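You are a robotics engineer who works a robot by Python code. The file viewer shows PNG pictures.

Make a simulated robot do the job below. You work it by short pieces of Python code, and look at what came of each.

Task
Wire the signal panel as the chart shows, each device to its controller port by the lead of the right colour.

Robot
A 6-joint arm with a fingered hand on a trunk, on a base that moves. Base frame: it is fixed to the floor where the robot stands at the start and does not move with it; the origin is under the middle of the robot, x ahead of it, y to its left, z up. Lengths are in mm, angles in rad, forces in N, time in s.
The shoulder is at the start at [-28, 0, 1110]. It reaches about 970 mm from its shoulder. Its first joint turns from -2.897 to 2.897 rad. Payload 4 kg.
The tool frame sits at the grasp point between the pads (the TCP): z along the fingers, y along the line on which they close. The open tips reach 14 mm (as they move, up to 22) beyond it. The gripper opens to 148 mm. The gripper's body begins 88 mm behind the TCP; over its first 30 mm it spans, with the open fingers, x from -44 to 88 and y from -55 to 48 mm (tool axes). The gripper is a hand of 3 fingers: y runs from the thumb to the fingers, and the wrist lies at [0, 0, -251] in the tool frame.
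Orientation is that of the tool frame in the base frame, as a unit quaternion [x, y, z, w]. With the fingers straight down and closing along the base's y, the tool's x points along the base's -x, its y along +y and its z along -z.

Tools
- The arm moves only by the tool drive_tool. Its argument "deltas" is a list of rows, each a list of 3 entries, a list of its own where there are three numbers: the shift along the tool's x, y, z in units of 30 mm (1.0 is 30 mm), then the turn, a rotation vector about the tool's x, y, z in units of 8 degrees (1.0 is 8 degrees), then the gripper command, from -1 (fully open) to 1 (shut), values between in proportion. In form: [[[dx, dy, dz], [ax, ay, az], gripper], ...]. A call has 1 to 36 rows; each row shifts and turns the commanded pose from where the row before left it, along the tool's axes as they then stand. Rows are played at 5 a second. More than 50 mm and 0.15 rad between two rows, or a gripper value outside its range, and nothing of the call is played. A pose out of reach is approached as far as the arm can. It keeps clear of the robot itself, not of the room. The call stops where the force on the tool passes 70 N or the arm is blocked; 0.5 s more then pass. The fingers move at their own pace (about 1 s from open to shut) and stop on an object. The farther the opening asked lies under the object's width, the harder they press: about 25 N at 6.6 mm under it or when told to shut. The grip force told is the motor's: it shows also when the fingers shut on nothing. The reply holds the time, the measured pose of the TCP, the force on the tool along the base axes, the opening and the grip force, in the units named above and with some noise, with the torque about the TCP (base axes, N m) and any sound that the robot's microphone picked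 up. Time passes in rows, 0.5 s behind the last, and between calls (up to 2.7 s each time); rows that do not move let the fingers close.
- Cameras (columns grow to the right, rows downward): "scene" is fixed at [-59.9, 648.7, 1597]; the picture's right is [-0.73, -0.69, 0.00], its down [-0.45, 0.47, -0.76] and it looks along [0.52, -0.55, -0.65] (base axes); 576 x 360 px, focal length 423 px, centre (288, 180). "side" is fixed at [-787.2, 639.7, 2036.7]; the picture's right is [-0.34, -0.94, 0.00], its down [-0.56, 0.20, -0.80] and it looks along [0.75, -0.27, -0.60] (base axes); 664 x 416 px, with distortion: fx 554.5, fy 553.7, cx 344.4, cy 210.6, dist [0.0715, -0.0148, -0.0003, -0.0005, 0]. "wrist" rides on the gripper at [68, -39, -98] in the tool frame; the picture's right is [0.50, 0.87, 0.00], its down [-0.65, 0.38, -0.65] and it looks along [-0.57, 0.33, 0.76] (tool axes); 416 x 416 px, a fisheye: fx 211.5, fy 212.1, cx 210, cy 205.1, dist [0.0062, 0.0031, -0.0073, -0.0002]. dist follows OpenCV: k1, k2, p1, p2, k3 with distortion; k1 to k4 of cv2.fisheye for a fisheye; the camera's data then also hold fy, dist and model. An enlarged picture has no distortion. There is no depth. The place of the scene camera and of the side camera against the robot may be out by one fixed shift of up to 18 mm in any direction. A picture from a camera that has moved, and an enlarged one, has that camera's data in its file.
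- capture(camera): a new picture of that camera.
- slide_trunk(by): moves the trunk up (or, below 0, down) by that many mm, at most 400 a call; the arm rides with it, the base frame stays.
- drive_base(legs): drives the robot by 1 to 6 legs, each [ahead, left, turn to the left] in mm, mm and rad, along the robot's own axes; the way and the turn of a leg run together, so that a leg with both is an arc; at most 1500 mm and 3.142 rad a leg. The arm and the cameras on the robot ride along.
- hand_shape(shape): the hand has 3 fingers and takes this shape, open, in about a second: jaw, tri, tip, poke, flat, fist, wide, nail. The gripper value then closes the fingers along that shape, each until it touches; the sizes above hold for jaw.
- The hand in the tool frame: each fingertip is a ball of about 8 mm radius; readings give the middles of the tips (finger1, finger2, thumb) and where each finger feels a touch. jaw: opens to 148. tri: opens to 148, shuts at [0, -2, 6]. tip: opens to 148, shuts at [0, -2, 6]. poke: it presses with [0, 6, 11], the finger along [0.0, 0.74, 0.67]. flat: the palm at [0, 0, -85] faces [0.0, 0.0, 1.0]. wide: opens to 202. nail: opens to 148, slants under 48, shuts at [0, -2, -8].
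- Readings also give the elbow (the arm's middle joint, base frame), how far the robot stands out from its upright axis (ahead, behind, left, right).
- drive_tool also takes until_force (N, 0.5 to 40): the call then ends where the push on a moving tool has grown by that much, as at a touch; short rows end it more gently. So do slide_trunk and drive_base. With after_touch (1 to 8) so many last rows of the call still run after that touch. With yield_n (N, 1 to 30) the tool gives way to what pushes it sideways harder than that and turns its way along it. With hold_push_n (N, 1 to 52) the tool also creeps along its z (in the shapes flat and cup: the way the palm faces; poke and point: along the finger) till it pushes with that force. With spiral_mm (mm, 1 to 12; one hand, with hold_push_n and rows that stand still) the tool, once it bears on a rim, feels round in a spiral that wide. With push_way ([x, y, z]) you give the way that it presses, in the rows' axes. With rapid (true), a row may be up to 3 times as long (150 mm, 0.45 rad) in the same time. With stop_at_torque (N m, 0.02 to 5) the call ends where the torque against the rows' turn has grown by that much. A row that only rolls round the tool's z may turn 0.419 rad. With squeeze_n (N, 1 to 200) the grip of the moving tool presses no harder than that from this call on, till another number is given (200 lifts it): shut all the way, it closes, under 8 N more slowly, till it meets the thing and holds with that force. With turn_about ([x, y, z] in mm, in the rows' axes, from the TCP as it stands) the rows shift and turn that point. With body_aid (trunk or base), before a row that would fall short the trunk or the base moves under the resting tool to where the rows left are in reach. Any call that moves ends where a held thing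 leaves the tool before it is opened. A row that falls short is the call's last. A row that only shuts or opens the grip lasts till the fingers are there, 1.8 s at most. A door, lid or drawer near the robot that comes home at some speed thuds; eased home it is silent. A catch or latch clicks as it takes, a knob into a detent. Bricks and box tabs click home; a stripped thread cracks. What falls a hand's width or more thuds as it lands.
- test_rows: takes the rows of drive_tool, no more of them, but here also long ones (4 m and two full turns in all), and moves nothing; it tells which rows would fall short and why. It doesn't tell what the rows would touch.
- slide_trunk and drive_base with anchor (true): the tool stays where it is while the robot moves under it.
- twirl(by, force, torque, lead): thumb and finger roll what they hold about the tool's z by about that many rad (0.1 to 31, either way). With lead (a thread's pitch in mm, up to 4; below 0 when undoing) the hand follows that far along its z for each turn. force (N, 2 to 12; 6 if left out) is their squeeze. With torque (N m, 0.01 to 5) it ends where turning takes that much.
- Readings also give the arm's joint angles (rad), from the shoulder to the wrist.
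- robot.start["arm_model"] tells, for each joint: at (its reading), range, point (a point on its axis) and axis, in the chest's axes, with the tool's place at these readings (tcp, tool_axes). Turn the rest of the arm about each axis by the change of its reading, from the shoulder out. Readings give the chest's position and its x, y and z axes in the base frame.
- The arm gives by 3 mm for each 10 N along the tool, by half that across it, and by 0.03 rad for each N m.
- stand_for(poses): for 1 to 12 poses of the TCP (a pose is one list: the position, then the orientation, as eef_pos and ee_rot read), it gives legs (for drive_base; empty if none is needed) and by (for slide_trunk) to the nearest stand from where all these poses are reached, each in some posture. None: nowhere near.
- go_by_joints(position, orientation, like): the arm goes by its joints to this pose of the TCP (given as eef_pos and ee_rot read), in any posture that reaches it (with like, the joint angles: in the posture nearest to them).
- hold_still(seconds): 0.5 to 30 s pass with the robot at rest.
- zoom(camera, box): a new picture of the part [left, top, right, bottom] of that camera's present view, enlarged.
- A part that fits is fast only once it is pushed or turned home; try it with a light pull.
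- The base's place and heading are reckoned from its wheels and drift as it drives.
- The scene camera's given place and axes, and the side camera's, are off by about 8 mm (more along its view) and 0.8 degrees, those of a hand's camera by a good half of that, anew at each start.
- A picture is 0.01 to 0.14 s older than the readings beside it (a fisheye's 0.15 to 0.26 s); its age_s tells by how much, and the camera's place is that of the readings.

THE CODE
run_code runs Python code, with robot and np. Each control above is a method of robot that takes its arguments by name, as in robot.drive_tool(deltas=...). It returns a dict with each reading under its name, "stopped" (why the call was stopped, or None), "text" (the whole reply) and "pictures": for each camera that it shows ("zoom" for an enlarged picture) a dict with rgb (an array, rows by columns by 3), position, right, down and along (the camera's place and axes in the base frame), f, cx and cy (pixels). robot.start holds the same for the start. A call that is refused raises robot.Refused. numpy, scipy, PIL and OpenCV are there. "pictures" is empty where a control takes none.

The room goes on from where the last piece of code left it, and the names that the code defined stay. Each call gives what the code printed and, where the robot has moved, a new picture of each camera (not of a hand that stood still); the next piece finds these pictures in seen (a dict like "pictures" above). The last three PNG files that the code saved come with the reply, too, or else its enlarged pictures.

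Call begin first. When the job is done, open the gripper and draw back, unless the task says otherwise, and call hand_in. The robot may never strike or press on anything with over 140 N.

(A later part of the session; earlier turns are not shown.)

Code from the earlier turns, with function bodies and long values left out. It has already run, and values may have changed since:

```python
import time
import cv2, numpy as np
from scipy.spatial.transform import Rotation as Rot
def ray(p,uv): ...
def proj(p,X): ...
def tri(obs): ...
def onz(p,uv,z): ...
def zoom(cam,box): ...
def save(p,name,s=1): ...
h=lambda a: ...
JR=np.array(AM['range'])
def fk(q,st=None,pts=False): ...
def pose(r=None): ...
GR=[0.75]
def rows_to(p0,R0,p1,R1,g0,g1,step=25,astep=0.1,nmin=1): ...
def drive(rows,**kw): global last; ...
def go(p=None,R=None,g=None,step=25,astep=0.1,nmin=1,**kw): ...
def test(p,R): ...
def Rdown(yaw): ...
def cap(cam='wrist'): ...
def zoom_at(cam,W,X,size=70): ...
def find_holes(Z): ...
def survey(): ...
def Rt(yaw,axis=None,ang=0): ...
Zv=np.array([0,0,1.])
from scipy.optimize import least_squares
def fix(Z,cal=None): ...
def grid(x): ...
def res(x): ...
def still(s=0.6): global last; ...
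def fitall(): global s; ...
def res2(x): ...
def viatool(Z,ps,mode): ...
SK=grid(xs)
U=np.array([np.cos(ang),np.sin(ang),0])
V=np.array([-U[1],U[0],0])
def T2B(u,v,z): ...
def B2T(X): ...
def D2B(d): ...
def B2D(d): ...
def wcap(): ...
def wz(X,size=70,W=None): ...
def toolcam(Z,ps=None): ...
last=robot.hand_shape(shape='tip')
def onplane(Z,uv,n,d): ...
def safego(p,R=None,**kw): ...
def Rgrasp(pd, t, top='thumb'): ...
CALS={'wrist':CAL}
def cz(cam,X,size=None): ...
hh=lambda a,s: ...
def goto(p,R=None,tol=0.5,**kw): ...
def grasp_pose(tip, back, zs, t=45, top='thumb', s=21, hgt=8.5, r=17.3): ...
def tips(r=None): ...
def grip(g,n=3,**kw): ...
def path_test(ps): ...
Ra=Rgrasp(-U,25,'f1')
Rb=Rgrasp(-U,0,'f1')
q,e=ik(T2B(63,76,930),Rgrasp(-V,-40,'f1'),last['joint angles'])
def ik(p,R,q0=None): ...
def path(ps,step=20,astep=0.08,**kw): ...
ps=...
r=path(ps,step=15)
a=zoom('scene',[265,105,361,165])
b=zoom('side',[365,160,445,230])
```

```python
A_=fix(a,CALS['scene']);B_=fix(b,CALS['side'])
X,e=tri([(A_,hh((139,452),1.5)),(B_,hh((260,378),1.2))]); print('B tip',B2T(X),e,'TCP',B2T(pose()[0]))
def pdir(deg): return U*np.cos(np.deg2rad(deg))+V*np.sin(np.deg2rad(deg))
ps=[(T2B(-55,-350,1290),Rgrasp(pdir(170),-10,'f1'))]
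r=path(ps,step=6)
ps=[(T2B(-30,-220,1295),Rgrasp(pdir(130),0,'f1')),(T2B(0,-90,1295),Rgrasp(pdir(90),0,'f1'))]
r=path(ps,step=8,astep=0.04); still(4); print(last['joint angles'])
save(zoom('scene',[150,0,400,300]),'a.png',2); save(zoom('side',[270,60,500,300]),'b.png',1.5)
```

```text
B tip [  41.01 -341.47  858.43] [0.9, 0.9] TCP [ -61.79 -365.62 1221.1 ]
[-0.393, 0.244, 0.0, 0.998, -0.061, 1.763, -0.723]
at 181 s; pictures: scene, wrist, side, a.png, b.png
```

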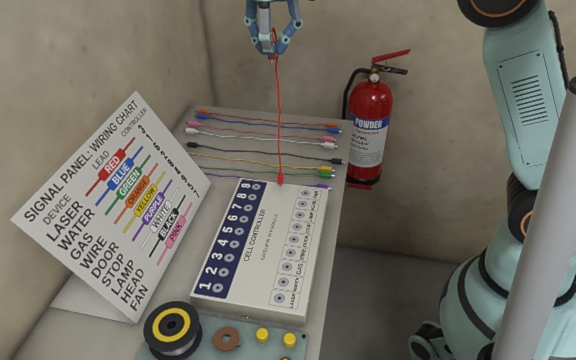

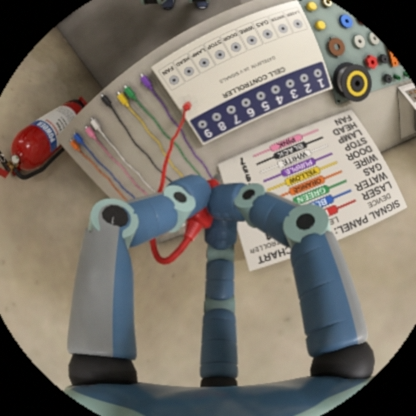

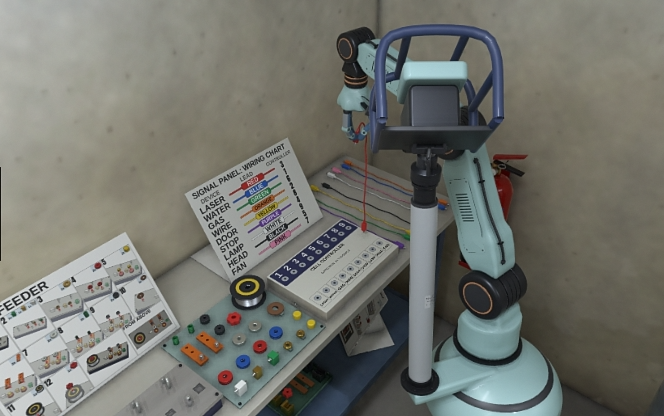

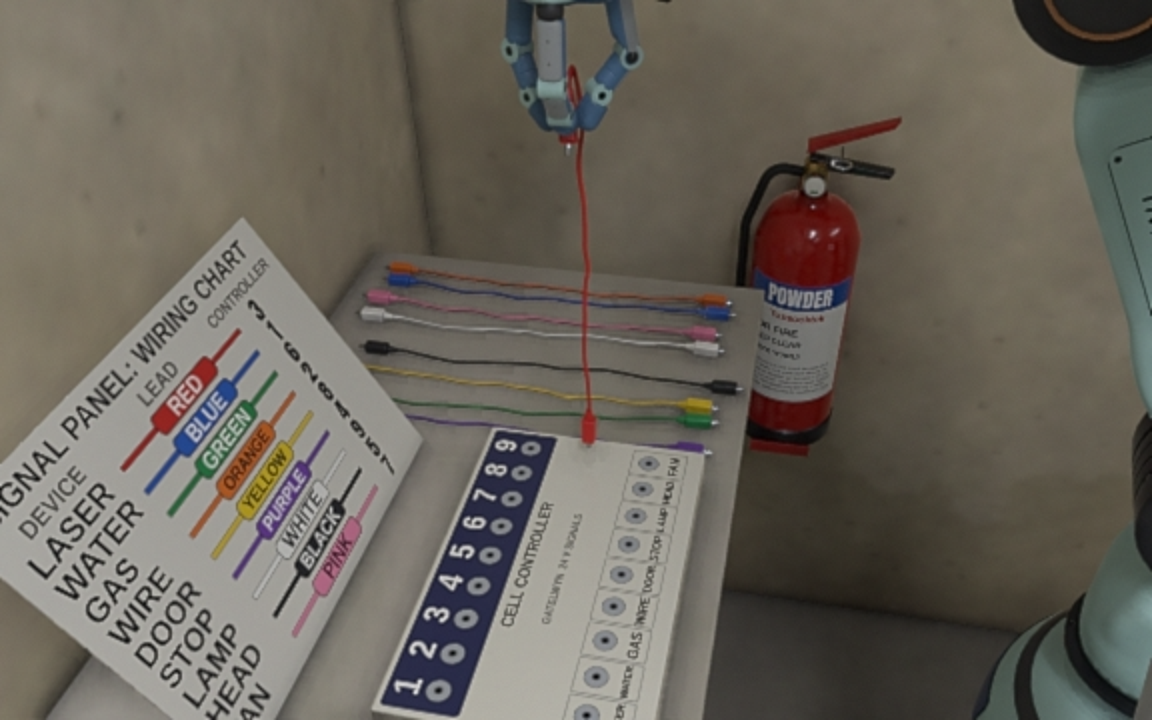

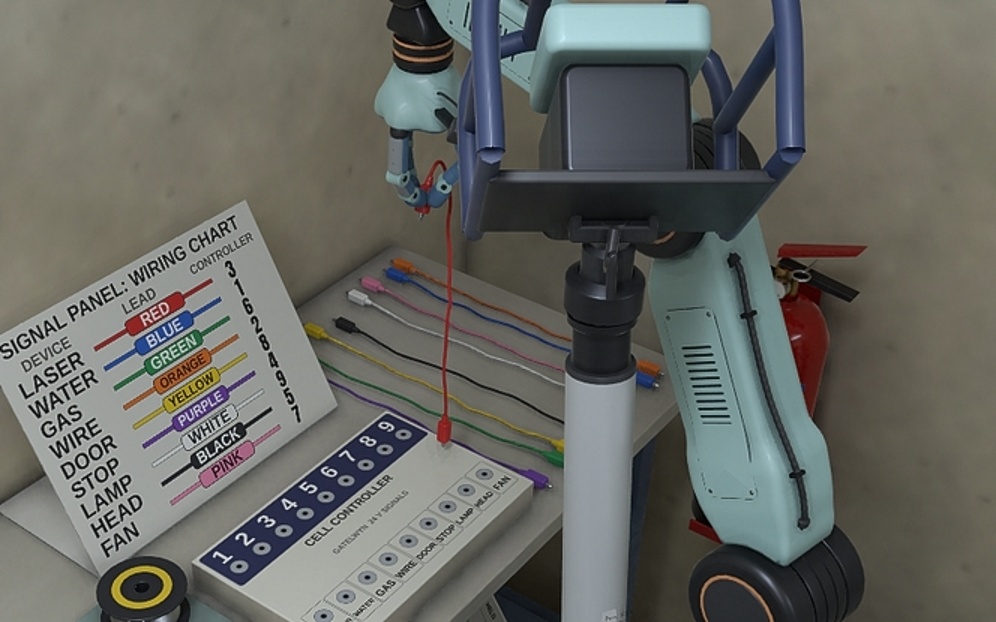

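```python
Rv=Rgrasp(pdir(90),0,'f1')
r=path([(T2B(0,-50,1293),Rv)],step=5); still(1.5)
r=path([(T2B(0,-20,1265),Rv),(T2B(0,40,1200),Rv),(T2B(0,110,1080),Rv),(T2B(0,130,990),Rv)],step=10); still(1)
save(zoom('scene',[150,60,400,340]),'a.png',2); save(zoom('side',[250,150,420,330]),'b.png',1.5)
p=pose()[0]; save(wz(p+pose()[1][:,2]*12,110),'c.png',2)
```

```text
at 194 s; pictures: scene, wrist, side, a.png, b.png, c.png
```

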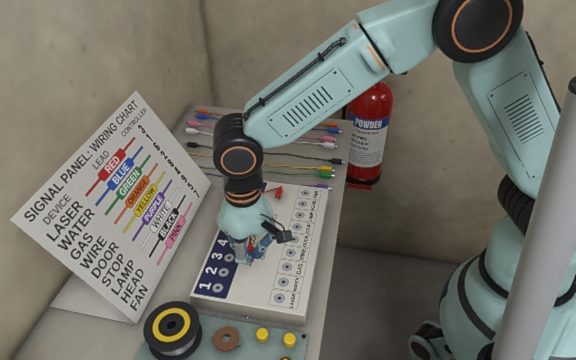

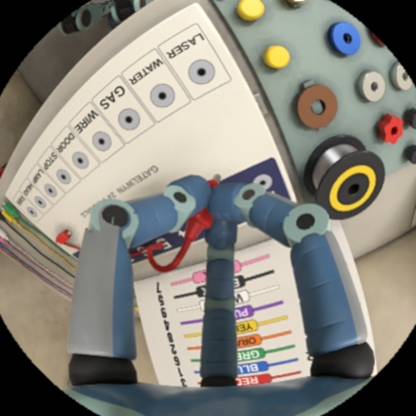

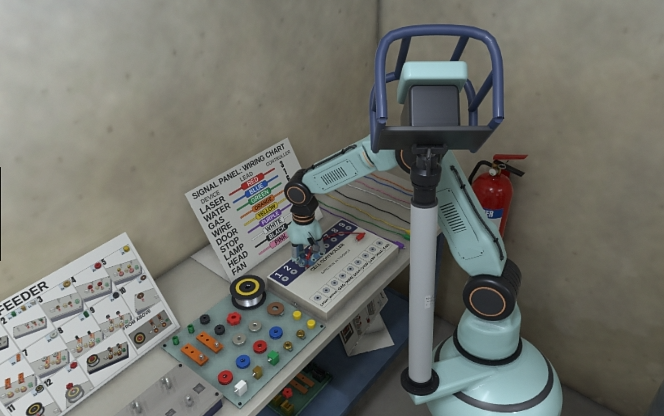

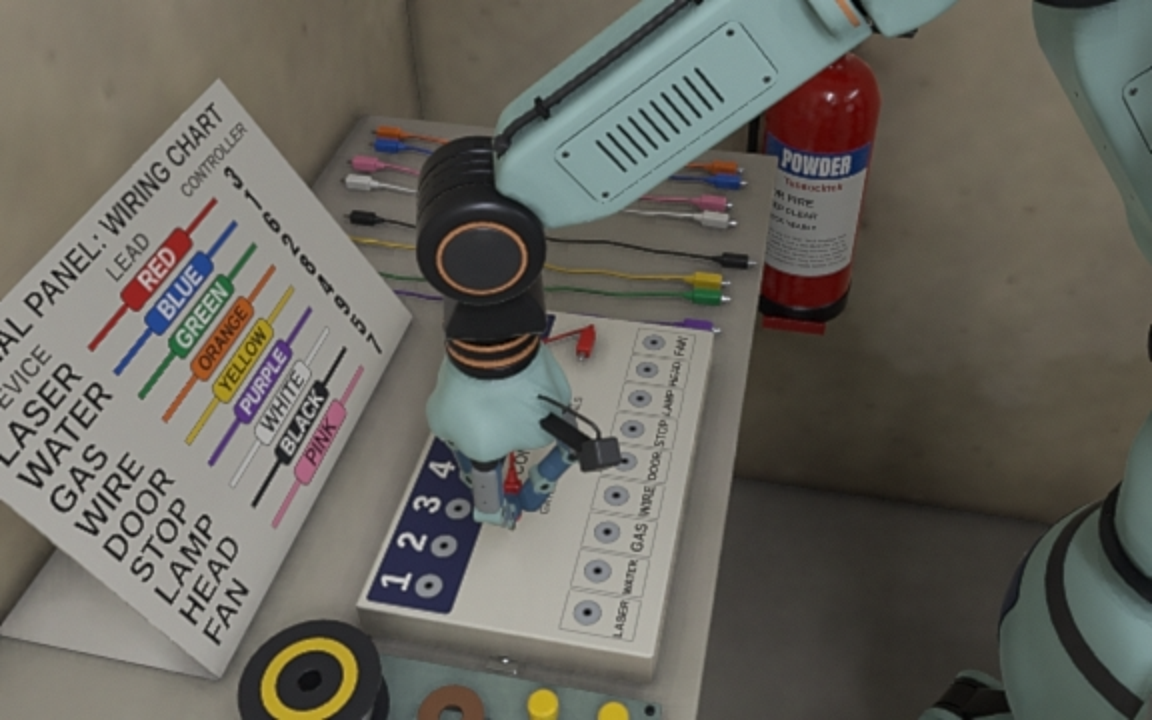

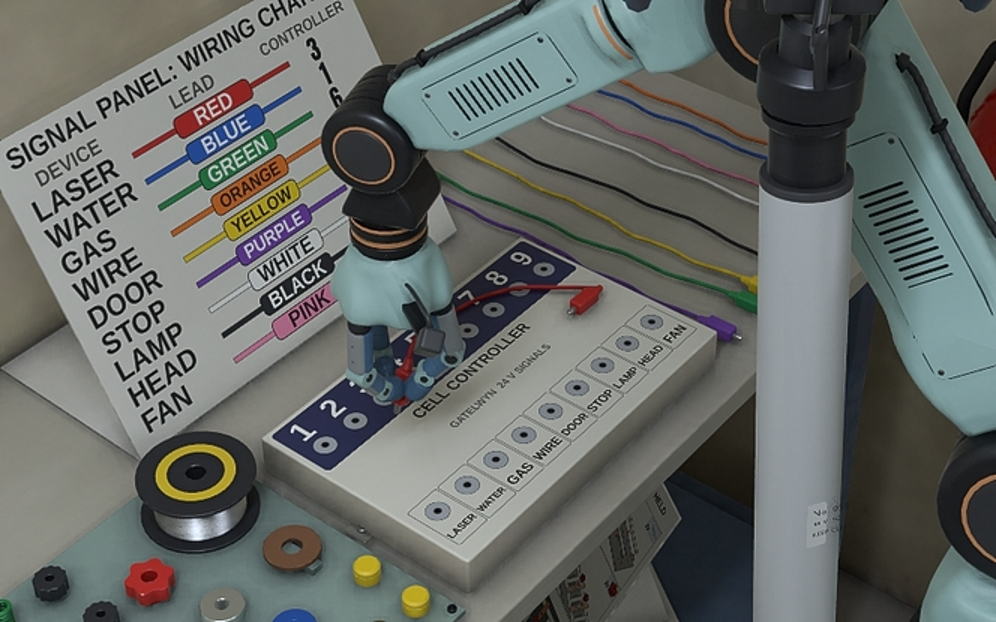

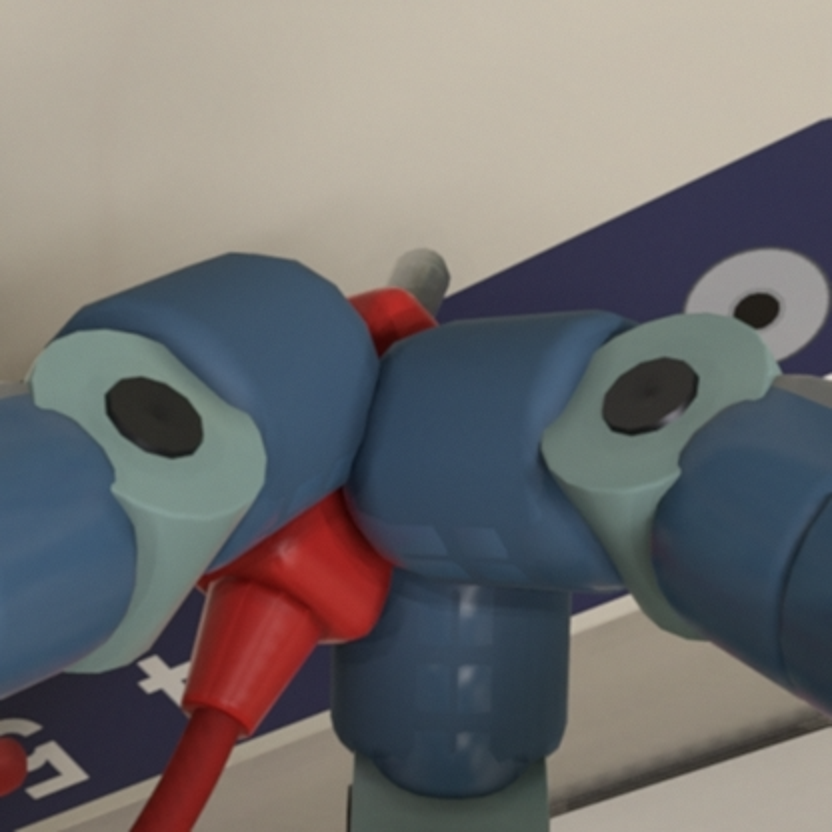

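```python
def views(X=None,name='a.png',ws=100,ss=60,ds=69):
    p,R=pose(); X=p+R[:,2]*12 if X is None else X
    Vw=wz(X,ws); Vs=cz('scene',X,ss); Vd=cz('side',X,ds)
    out=[]
    for Z in (Vw,Vs,Vd):
        Z=dict(Z)
        if Z is not Vw and Z['rgb'].shape[1]>416:
            u,v=proj(Z,X); H,Wd=Z['rgb'].shape[:2]
            l=int(np.clip(u-104,0,Wd-208)); t=int(np.clip(v-104,0,H-208))
            Z['rgb']=Z['rgb'][t:t+208,l:l+208]; Z['cx']-=l; Z['cy']-=t
        k=600/Z['rgb'].shape[0]
        Z['rgb']=cv2.resize(Z['rgb'],(600,600),interpolation=cv2.INTER_CUBIC)
        Z['f']*=k; Z['cx']=(Z['cx']+.5)*k-.5; Z['cy']=(Z['cy']+.5)*k-.5
        Z['ps']=(p,R)
        out.append(Z)
    if name: save(np.hstack([Z['rgb'] for Z in out]),name)
    return out
r=path([(T2B(0,110,960),Rv)],step=10); still(1)
VV=views()
```

```text
at 197 s; pictures: scene, wrist, side, a.png
```

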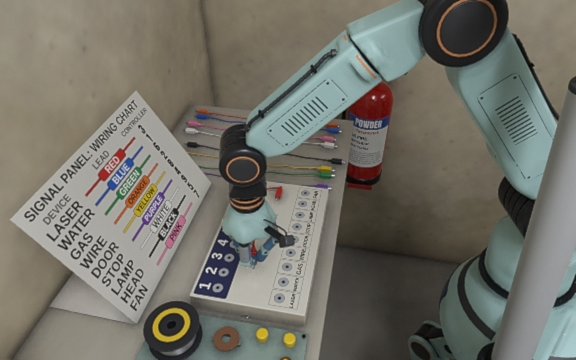

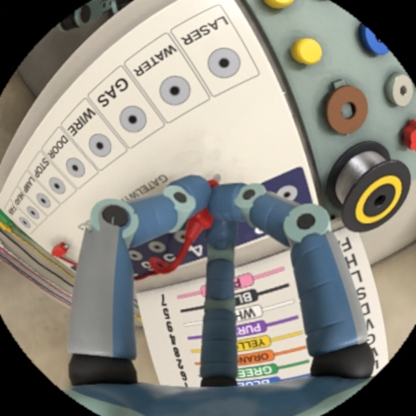

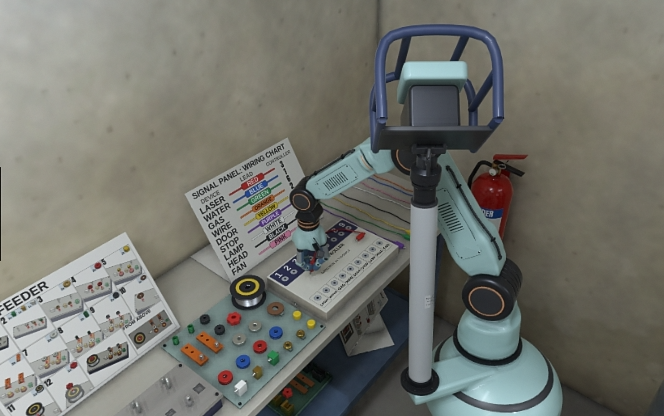

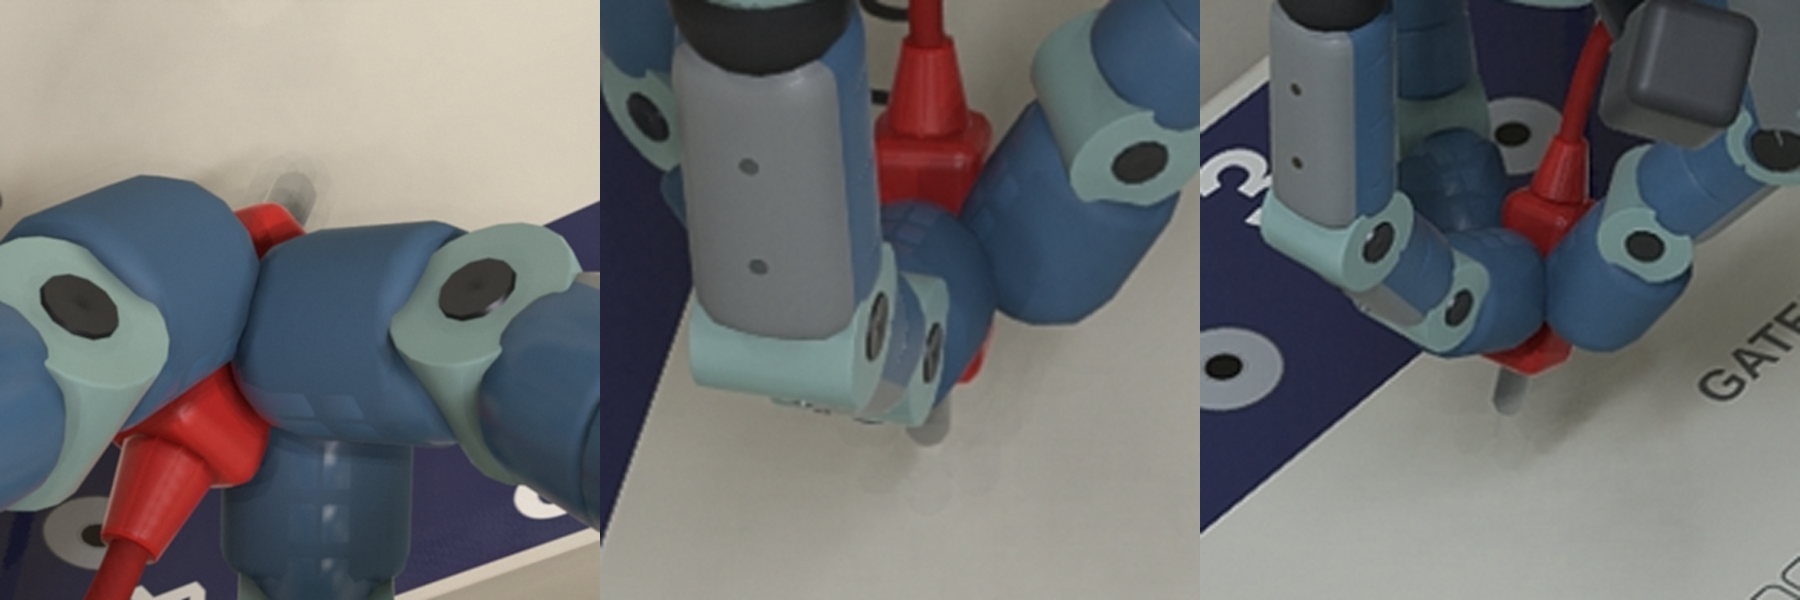

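```python
# plug frame: origin = pin ball centre, +a toward the pin; front face at -7.5, rear -37.5, boot end -47.5
def plug_edges(c,a,side):
    side=side-a*(a@side); side/=np.linalg.norm(side); b=np.cross(a,side); L=[]
    cs=[(7,7),(7,-7),(-7,-7),(-7,7)]
    P=lambda s,i:c+a*s+side*cs[i%4][0]+b*cs[i%4][1]
    for i in range(4): L+=[(P(-7.5,i),P(-7.5,i+1)),(P(-37.5,i),P(-37.5,i+1)),(P(-7.5,i),P(-37.5,i))]
    for s,r_ in [(0,2.5),(-47.5,2.7)]:
        for k in range(12):
            t0,t1=k*np.pi/6,(k+1)*np.pi/6
            L.append((c+a*s+r_*(side*np.cos(t0)+b*np.sin(t0)),c+a*s+r_*(side*np.cos(t1)+b*np.sin(t1))))
    L.append((c+a*2.5,c-a*47.5))
    return L
def overlay(VV,c,a,side,name='b.png',marks=()):
    ims=[]
    for Z in VV:
        im=Z['rgb'].copy()
        for A,B in plug_edges(c,a,side):
            cv2.line(im,tuple((proj(Z,A)*16).astype(int).tolist()),tuple((proj(Z,B)*16).astype(int).tolist()),(0,255,0),1,cv2.LINE_AA,4)
        for X in marks:
            cv2.drawMarker(im,tuple(np.round(proj(Z,X)).astype(int).tolist()),(255,255,0),cv2.MARKER_CROSS,14,1)
        ims.append(im)
    save(np.hstack(ims),name)
def fitplug(VV,tip,boot,side=None,name='b.png'):
    # tip, boot: lists of (x,y) in the three-view strip
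    p,R=VV[0]['ps']
    def rs(x):
        c=x[:3];a=x[3:]/np.linalg.norm(x[3:]); out=[(np.linalg.norm(x[3:])-1)*10]
        for pts,X in ((tip,c),(boot,c-47.5*a)):
            for q in pts:
                i=int(q[0]//600); Z=VV[i]; d=np.linalg.norm(X-Z['position'])
                out+=list((proj(Z,X)-[q[0]-600*i,q[1]])*d/Z['f']*(2 if i==0 else 1))
        return np.array(out)
    s_=least_squares(rs,np.r_[p+R[:,2]*30,R[:,2]]); c=s_.x[:3];a=s_.x[3:]/np.linalg.norm(s_.x[3:])
    ct=R.T@(c-p); at=R.T@a
    print('tip(tool)',ct,'axis(tool)',at,'alpha',round(np.rad2deg(np.arccos(at[2])),1),'| tip(table)',B2T(c),'axis',B2D(a),'res',np.abs(s_.fun).max().round(2))
    if side is None: side=R@np.array([0.5,-0.866,0])
    if name: overlay(VV,c,a,side,name)
    return ct,at
ct,at=fitplug(VV,[(293,193),(930,427),(1508,401)],[(131,546),(927,42),(1573,144)]); print(last['fingertips'],last.get('touch'))
```

```text
tip(tool) [ 2.   -0.59 31.27] axis(tool) [0.38 0.18 0.91] alpha 25.0 | tip(table) [ -1.61 112.92 928.83] axis [-0.04  0.42 -0.91] res 1.01
[[2.2, 0.8, 0.5], [-9.4, 9.0, 4.3], [0.0, -12.4, 4.1]] [[-1.7, 1.5, 6.4], [-7.3, 4.4, 4.1], [-2.4, -7.6, 3.9]]
at 197 s; pictures: b.png
```

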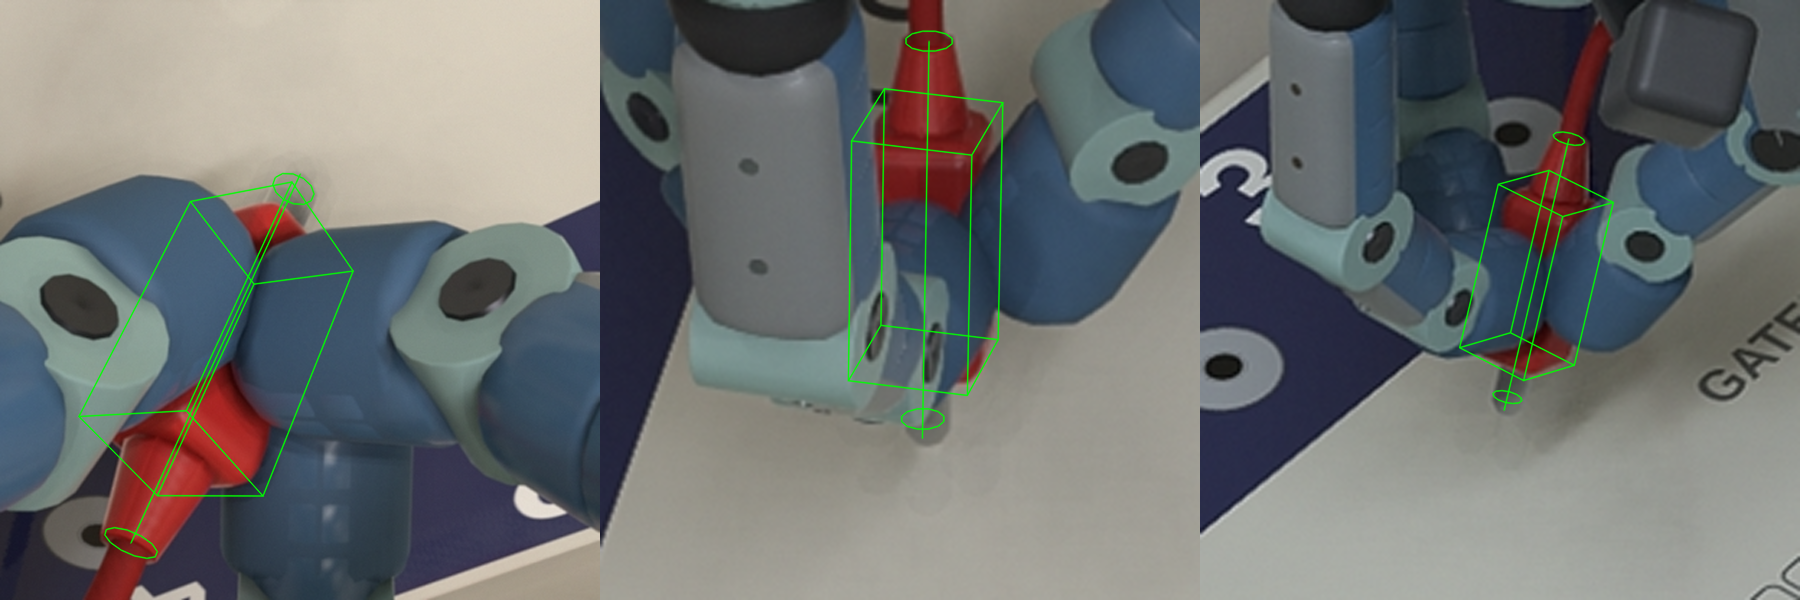

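```python
def Rins(at,R0):
    a=R0@at; ax=np.cross(a,-Zv); s_=np.linalg.norm(ax)
    return Rot.from_rotvec(ax/max(s_,1e-9)*np.arctan2(s_,a@-Zv)).as_matrix()@R0
def over(n,hh_,R,ct,off=np.zeros(3)):
    return SK[n]+off+Zv*(hh_+2.5)-R@ct
def see_socket(n,size=70):
    Z=wz(SK[n],size); best=None
    for c,e in find_holes(Z):
        X=onz(Z,c,SK[n][2]); d=np.linalg.norm(X-SK[n])
        if d<6 and (best is None or d<best[0]): best=(d,X)
    return None if best is None else best[1]
Ri=Rins(at,Rv)
print(ik(over('LASER',12,Ri,ct),Ri))
r=path([(over('LASER',35,Ri,ct),Ri)],step=10); r=goto(over('LASER',12,Ri,ct),Ri); still(0.6)
X=see_socket('LASER'); print('socket seen',None if X is None else B2D(X-SK['LASER']))
p,R=pose(); VV=views(p+R@ct-R@at*12,None); overlay(VV,p+R@ct,R@at,R@np.array([0.5,-0.866,0]),'b.png',[SK['LASER']]); save(np.hstack([Z['rgb'] for Z in VV]),'a.png')
print(B2T(p+R@ct),last['fingertips'],last.get('touch'))
```

```text
(array([-1.11,  0.5 ,  0.  ,  1.85, -0.62,  1.03,  0.44]), np.float64(0.0))
socket seen None
[-63.03 152.55 914.11] [[2.2, 0.8, 0.5], [-9.4, 9.0, 4.3], [0.0, -12.4, 4.1]] [[-3.8, 1.8, 7.9], [-6.7, 4.8, 4.6], [-1.9, -8.4, 4.4]]
at 202 s; pictures: scene, wrist, side, b.png, a.png
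```

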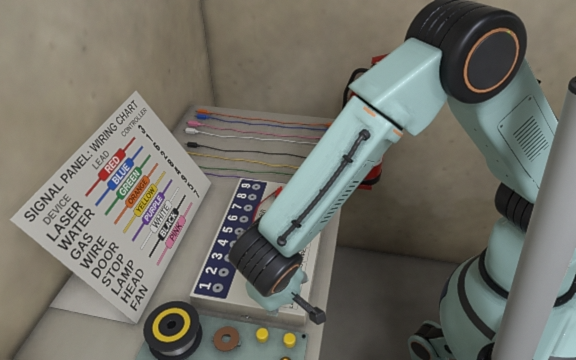

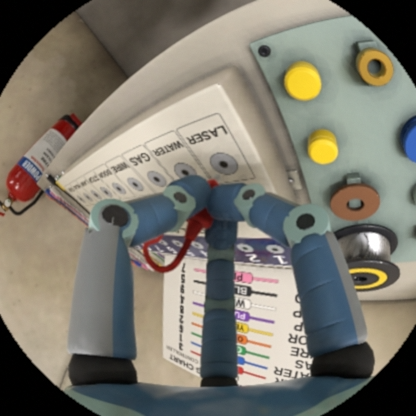

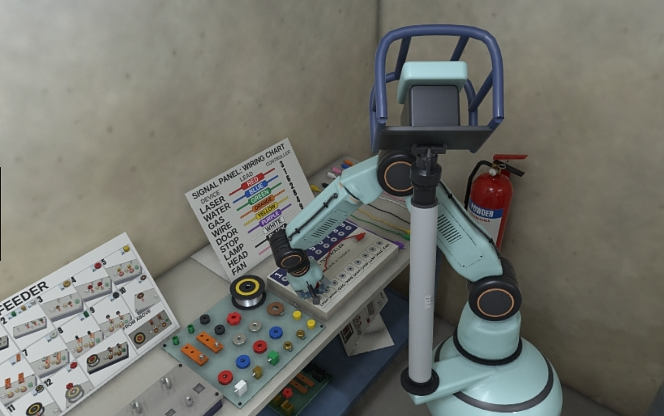

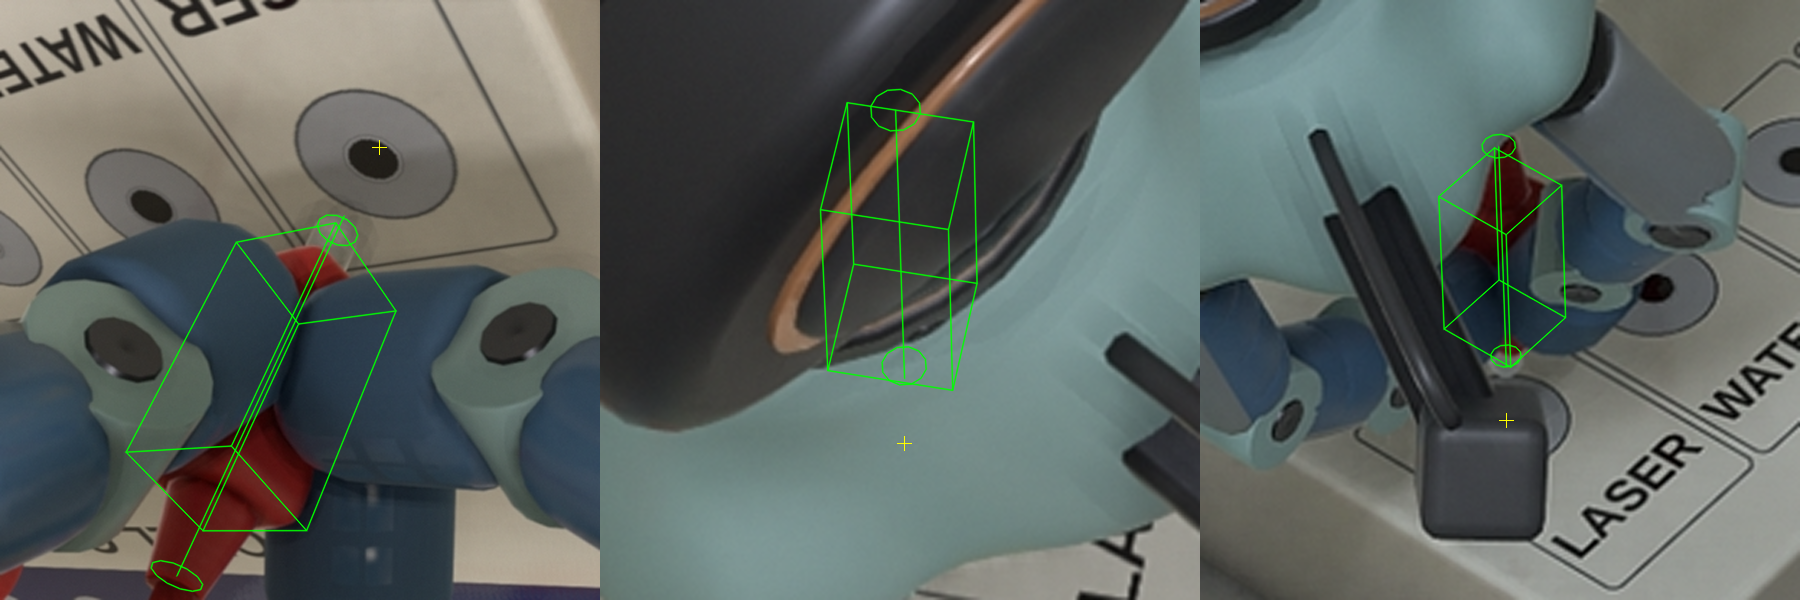

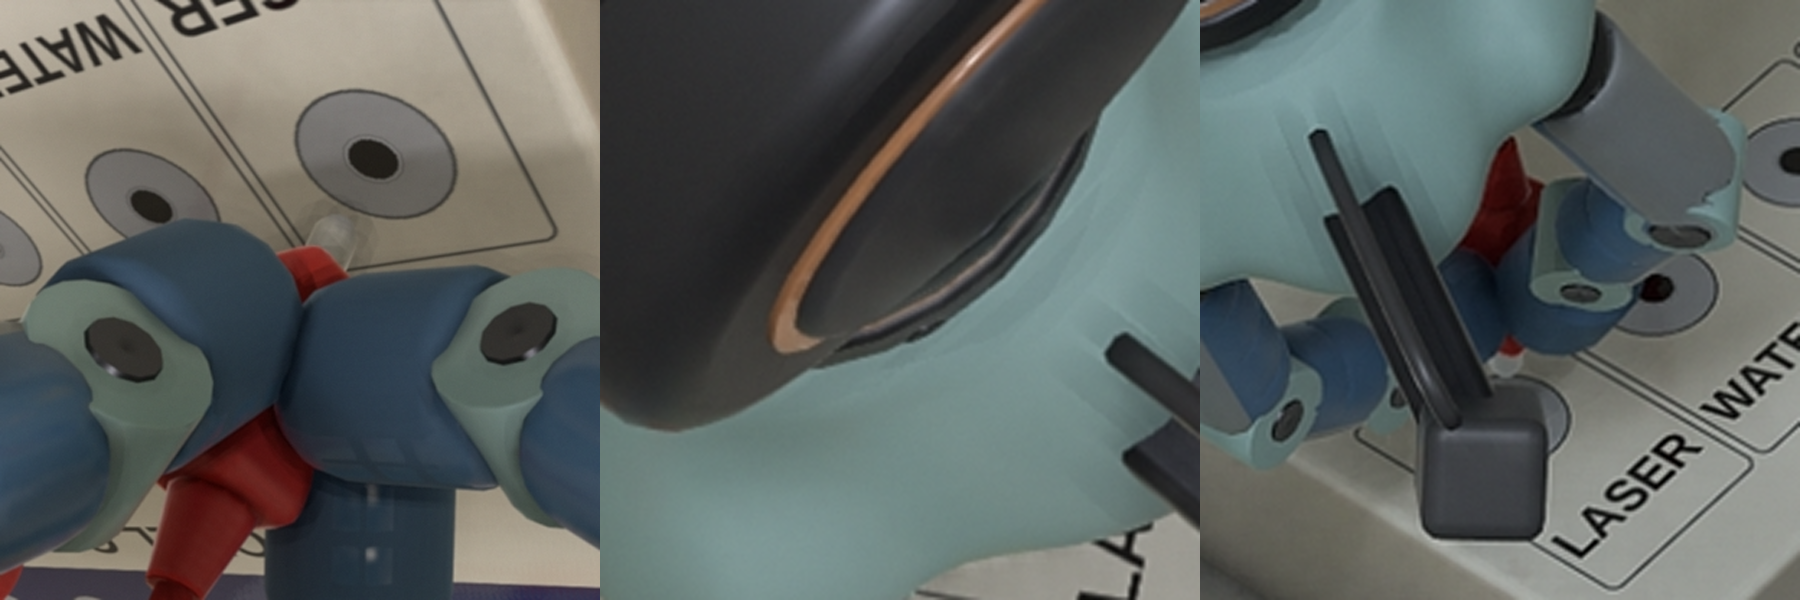

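```python
def see_socket(n,size=70):
    Z=wz(SK[n],size); g=cv2.GaussianBlur(Z['rgb'].max(2).astype(float),(0,0),1.0)
    q=proj(Z,SK[n]); sc_=Z['f']/np.linalg.norm(SK[n]-Z['position'])
    yy,xx=np.mgrid[:g.shape[0],:g.shape[1]]; near=np.hypot(xx-q[0],yy-q[1])<6.5*sc_
    lo=np.percentile(g[near],3); hi=np.percentile(g[near],75)
    m=((g<(lo+hi)/2)).astype(np.uint8)
    k,lab,st,ce=cv2.connectedComponentsWithStats(m); best=None
    cosv=abs((SK[n]-Z['position'])[2])/np.linalg.norm(SK[n]-Z['position'])
    cosa=(SK[n]-Z['position'])@Z['along']/np.linalg.norm(SK[n]-Z['position'])
    A0=np.pi*3.1**2*sc_**2*cosv/cosa**3
    for i in range(1,k):
        if 0.7<st[i,4]/A0<1.35:
            X=onz(Z,ce[i],SK[n][2]); d=np.linalg.norm(X-SK[n])
            if d<6 and (best is None or d<best[0]): best=(d,X)
    return None if best is None else best[1]
X=see_socket('LASER'); off=X-SK['LASER']; print(B2D(off), B2D(onz(VV[0],(373,159),SK['LASER'][2])-SK['LASER']))
r=goto(over('LASER',2,Ri,ct,off),Ri,step=4); still(0.6)
p,R=pose(); print(B2T(p+R@ct)); VV=views(p+R@ct-R@at*12,'a.png')
t=time.time()
r=drive([[[0,0,0],[0,0,0],1.0]]*10,hold_push_n=12,spiral_mm=3,push_way=[float(x) for x in at]); print(r['text'],time.time()-t)
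p,R=pose(); print(B2T(p+R@ct)); VV=views(p+R@ct-R@at*12,'b.png')
```

```text
[ 1.57 -1.75  0.  ] [ 1.56 -1.71  0.  ]
[-62.16 150.7  902.89]
STOPPED: stopped in row 10: it sank and bears again, or is held from two sides; the commanded pose is now the measured one
clock: 221.6
eef_pos: [261.6, 352.7, 920.8]
ee_rot: [0.231, 0.944, -0.143, 0.189]
wrist_force: [0.0, -1.7, 2.8]
mean force: [-0.44, 0.78, 5.77]
moment: [-0.03, 0.03, -0.04]
grip_width: 14.8
grasp_force: 25.0
shape: tip
fingertips: [[2.2, 0.8, 0.5], [-7.6, 8.8, 3.5], [0.0, -12.4, 4.1]]
touch: [[-3.3, 1.8, 6.8], [-7.4, 5.5, 4.1], [-1.3, -8.0, 3.8]]
joint angles: [-1.127, 0.564, 0.0, 1.85, -0.677, 1.014, 0.515]
elbow: [113.4, 209.6, 1388.3]
joints allow a turn about the tool's z of: [2.443, -3.491]
the tool went since the first touch: [-1.2, 2.2, -7.5]
trunk travel left (down, up): [-261.0, 56.0]
robot x, y, heading: [-4.0, -1.8, 0.0]
stands out: [307.0, 287.0, 496.0, 260.0]
chest position: [-58.4, -0.4, 1114.5]
chest axes: [[0.9894, 0.0, -0.1455], [0.0001, 1.0, 0.0002], [0.1455, -0.0002, 0.9894]]
heard: snap
stopped in row 10: it sank and bears again, or is held from two sides; the commanded pose is now the measured one 22.398897171020508
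[-61.77 152.9  892.3 ]
at 222 s; pictures: scene, wrist, side, a.png, b.png
```

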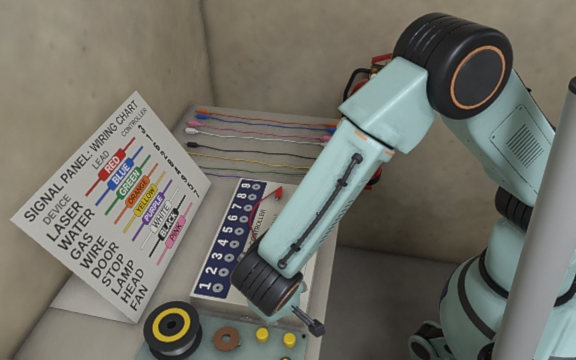

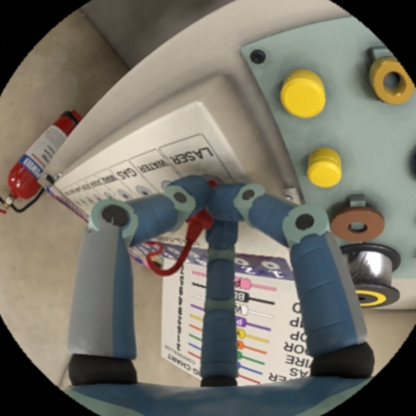

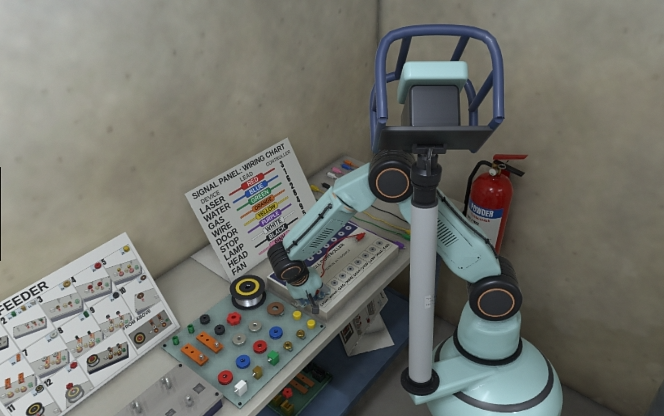

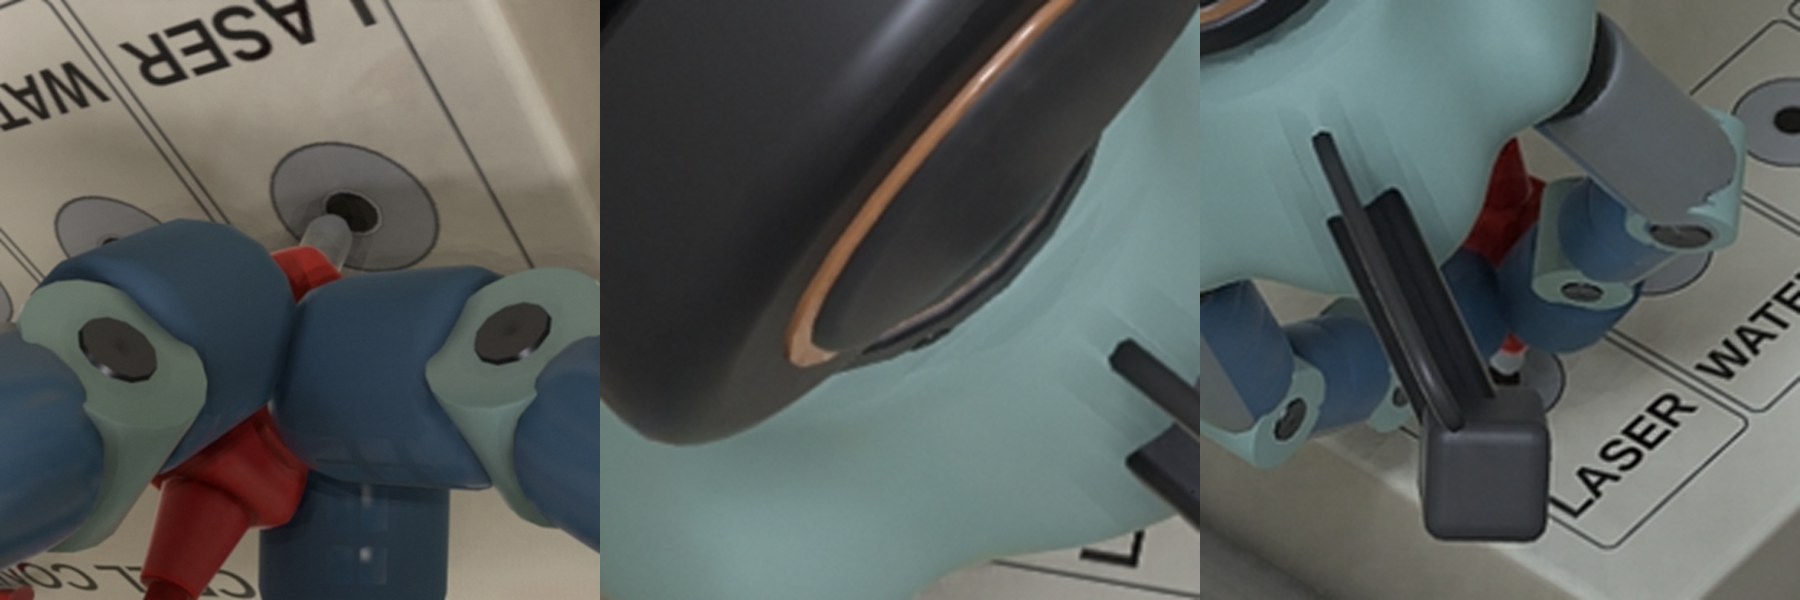

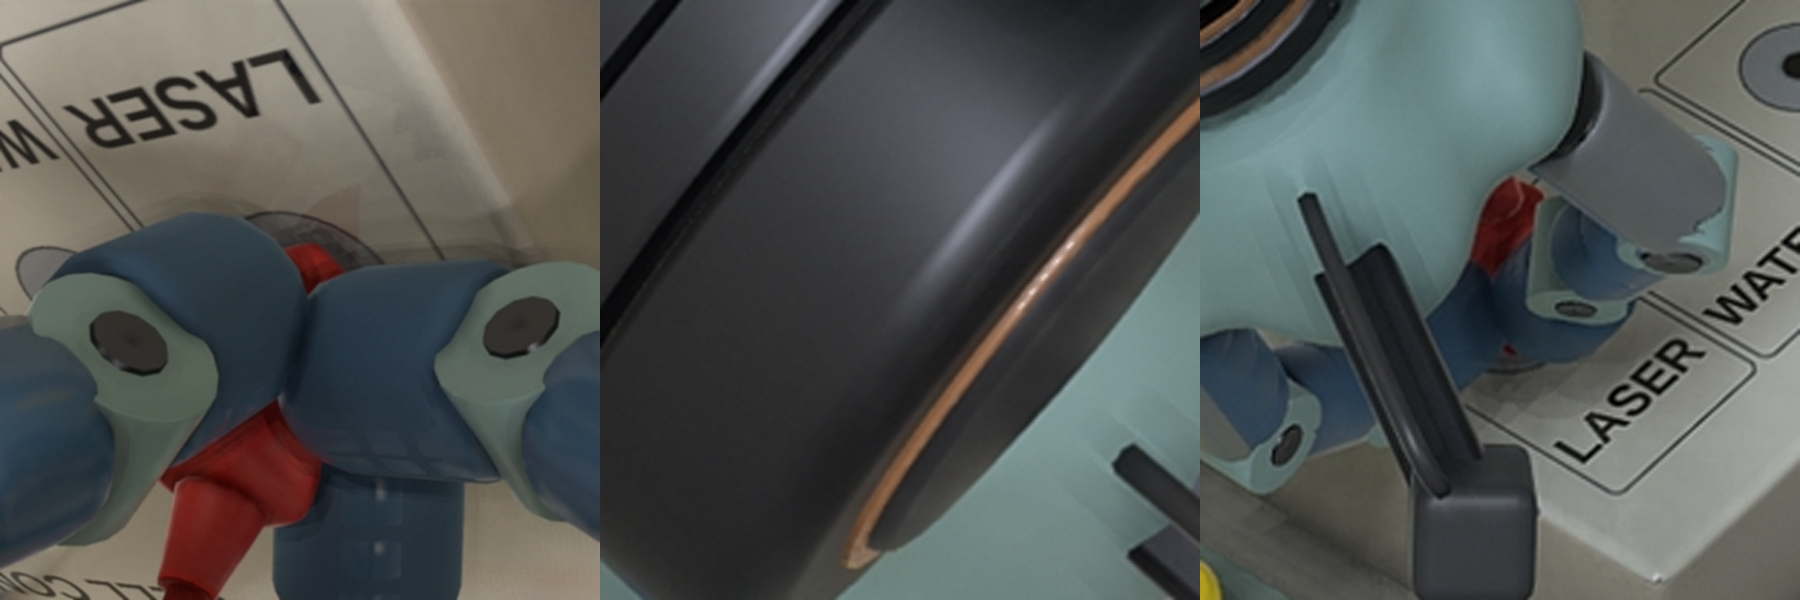

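```python
r=still(0.6); print(r['mean force'],r['eef_pos'])
for i in range(4):
    p0,R0=pose()
    r=drive(rows_to(p0,R0,p0+Zv*0.6,R0,1,1)+[[[0,0,0],[0,0,0],1.0]]*3); print(r['mean force'],r['eef_pos'],r.get('heard'))
    if r['mean force'][2]<-2: break
print(r['text'])
```

```text
[-0.21, -0.46, 3.41] [261.5, 352.6, 920.8]
[-0.13, -0.29, 0.66] [261.5, 352.5, 920.9] None
[-1.42, -1.78, 0.01] [261.9, 352.6, 921.0] None
[-0.57, -0.96, -2.57] [261.9, 352.4, 921.3] None
clock: 226.1
eef_pos: [261.9, 352.4, 921.3]
ee_rot: [0.231, 0.944, -0.143, 0.19]
wrist_force: [-0.1, -0.9, -2.5]
mean force: [-0.57, -0.96, -2.57]
moment: [0.03, 0.02, -0.01]
grip_width: 14.6
grasp_force: 25.1
shape: tip
fingertips: [[2.2, 0.8, 0.5], [-7.6, 8.8, 3.5], [0.0, -12.4, 4.1]]
touch: [[-2.8, 2.3, 7.0], [-6.9, 4.5, 3.7], [-2.2, -7.5, 4.0]]
joint angles: [-1.126, 0.56, 0.0, 1.854, -0.675, 1.012, 0.513]
elbow: [117.0, 209.2, 1390.5]
joints allow a turn about the tool's z of: [2.443, -3.491]
trunk travel left (down, up): [-261.0, 56.0]
robot x, y, heading: [-4.0, -1.7, 0.0]
stands out: [307.0, 287.0, 495.0, 260.0]
chest position: [-58.3, -0.1, 1114.6]
chest axes: [[0.9893, 0.0, -0.1456], [0.0, 1.0, 0.0], [0.1456, 0.0, 0.9893]]
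at 226 s; pictures: scene, wrist, side
```

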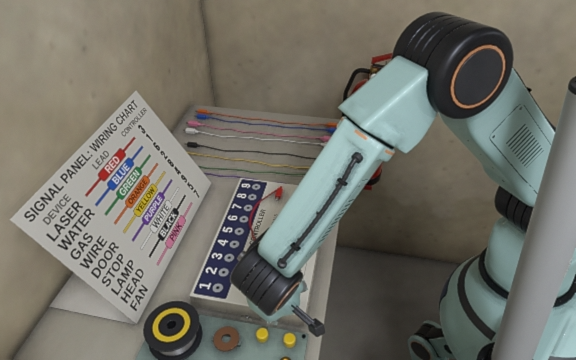

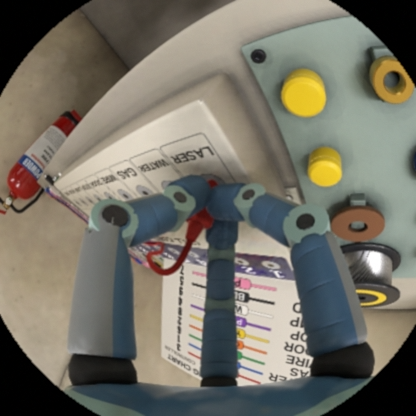

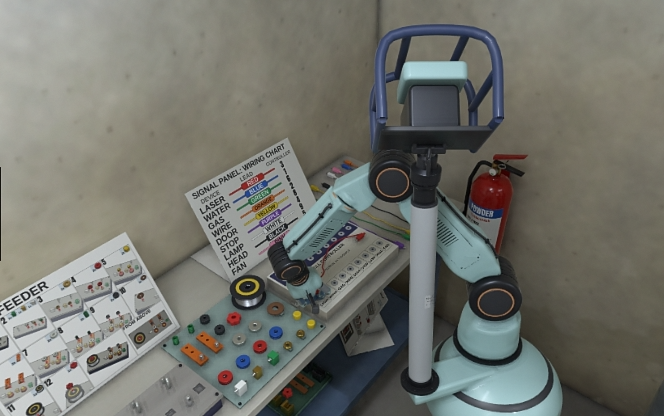

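```python
p0,R0=pose()
r=drive(rows_to(p0,R0,p0-Zv*1.5,R0,1,1)+[[[0,0,0],[0,0,0],1.0]]*3); print(r['mean force'])
grip(0.72,4); print(tips())
p,R=pose(); VV=views(p+R@ct-R@at*12,'a.png')
r=go(pose()[0]+Zv*8,step=2,until_force=3); print(r['wrist_force'],r.get('touch'))
grip(0.62,3)
r=go(pose()[0]+Zv*50,step=5,until_force=3); print(r['wrist_force'],r.get('touch'))
still(); VV=views(SK['LASER']+Zv*20,'b.png',ws=140)
```

```text
[-0.07, -0.42, 1.77]
0.72 w 19.9 F 0.0 tips [[4.1, 1.8, 0.5], [-11.1, 10.9, 4.2], [0.1, -15.0, 3.5]] touch [None, [-7.6, 4.0, 3.3], [-3.5, -9.6, 3.5]] wf [-0.32, 0.32, 1.24]
[[-62.29 169.39 917.9 ]
 [-46.73 160.26 919.38]
 [-74.79 157.29 919.97]]
[0.0, 0.0, -0.5] [None, [-8.7, 3.8, 4.0], [-1.7, -9.4, 3.7]]
0.62 w 29.2 F 0.1 tips [[17.7, 10.9, 4.8], [-18.5, 10.4, 6.6], [-0.1, -21.1, 5.7]] touch None wf [-0.4, -0.12, -0.12]
[-0.1, 0.3, -0.4] None
at 234 s; pictures: scene, wrist, side, a.png, b.png
```

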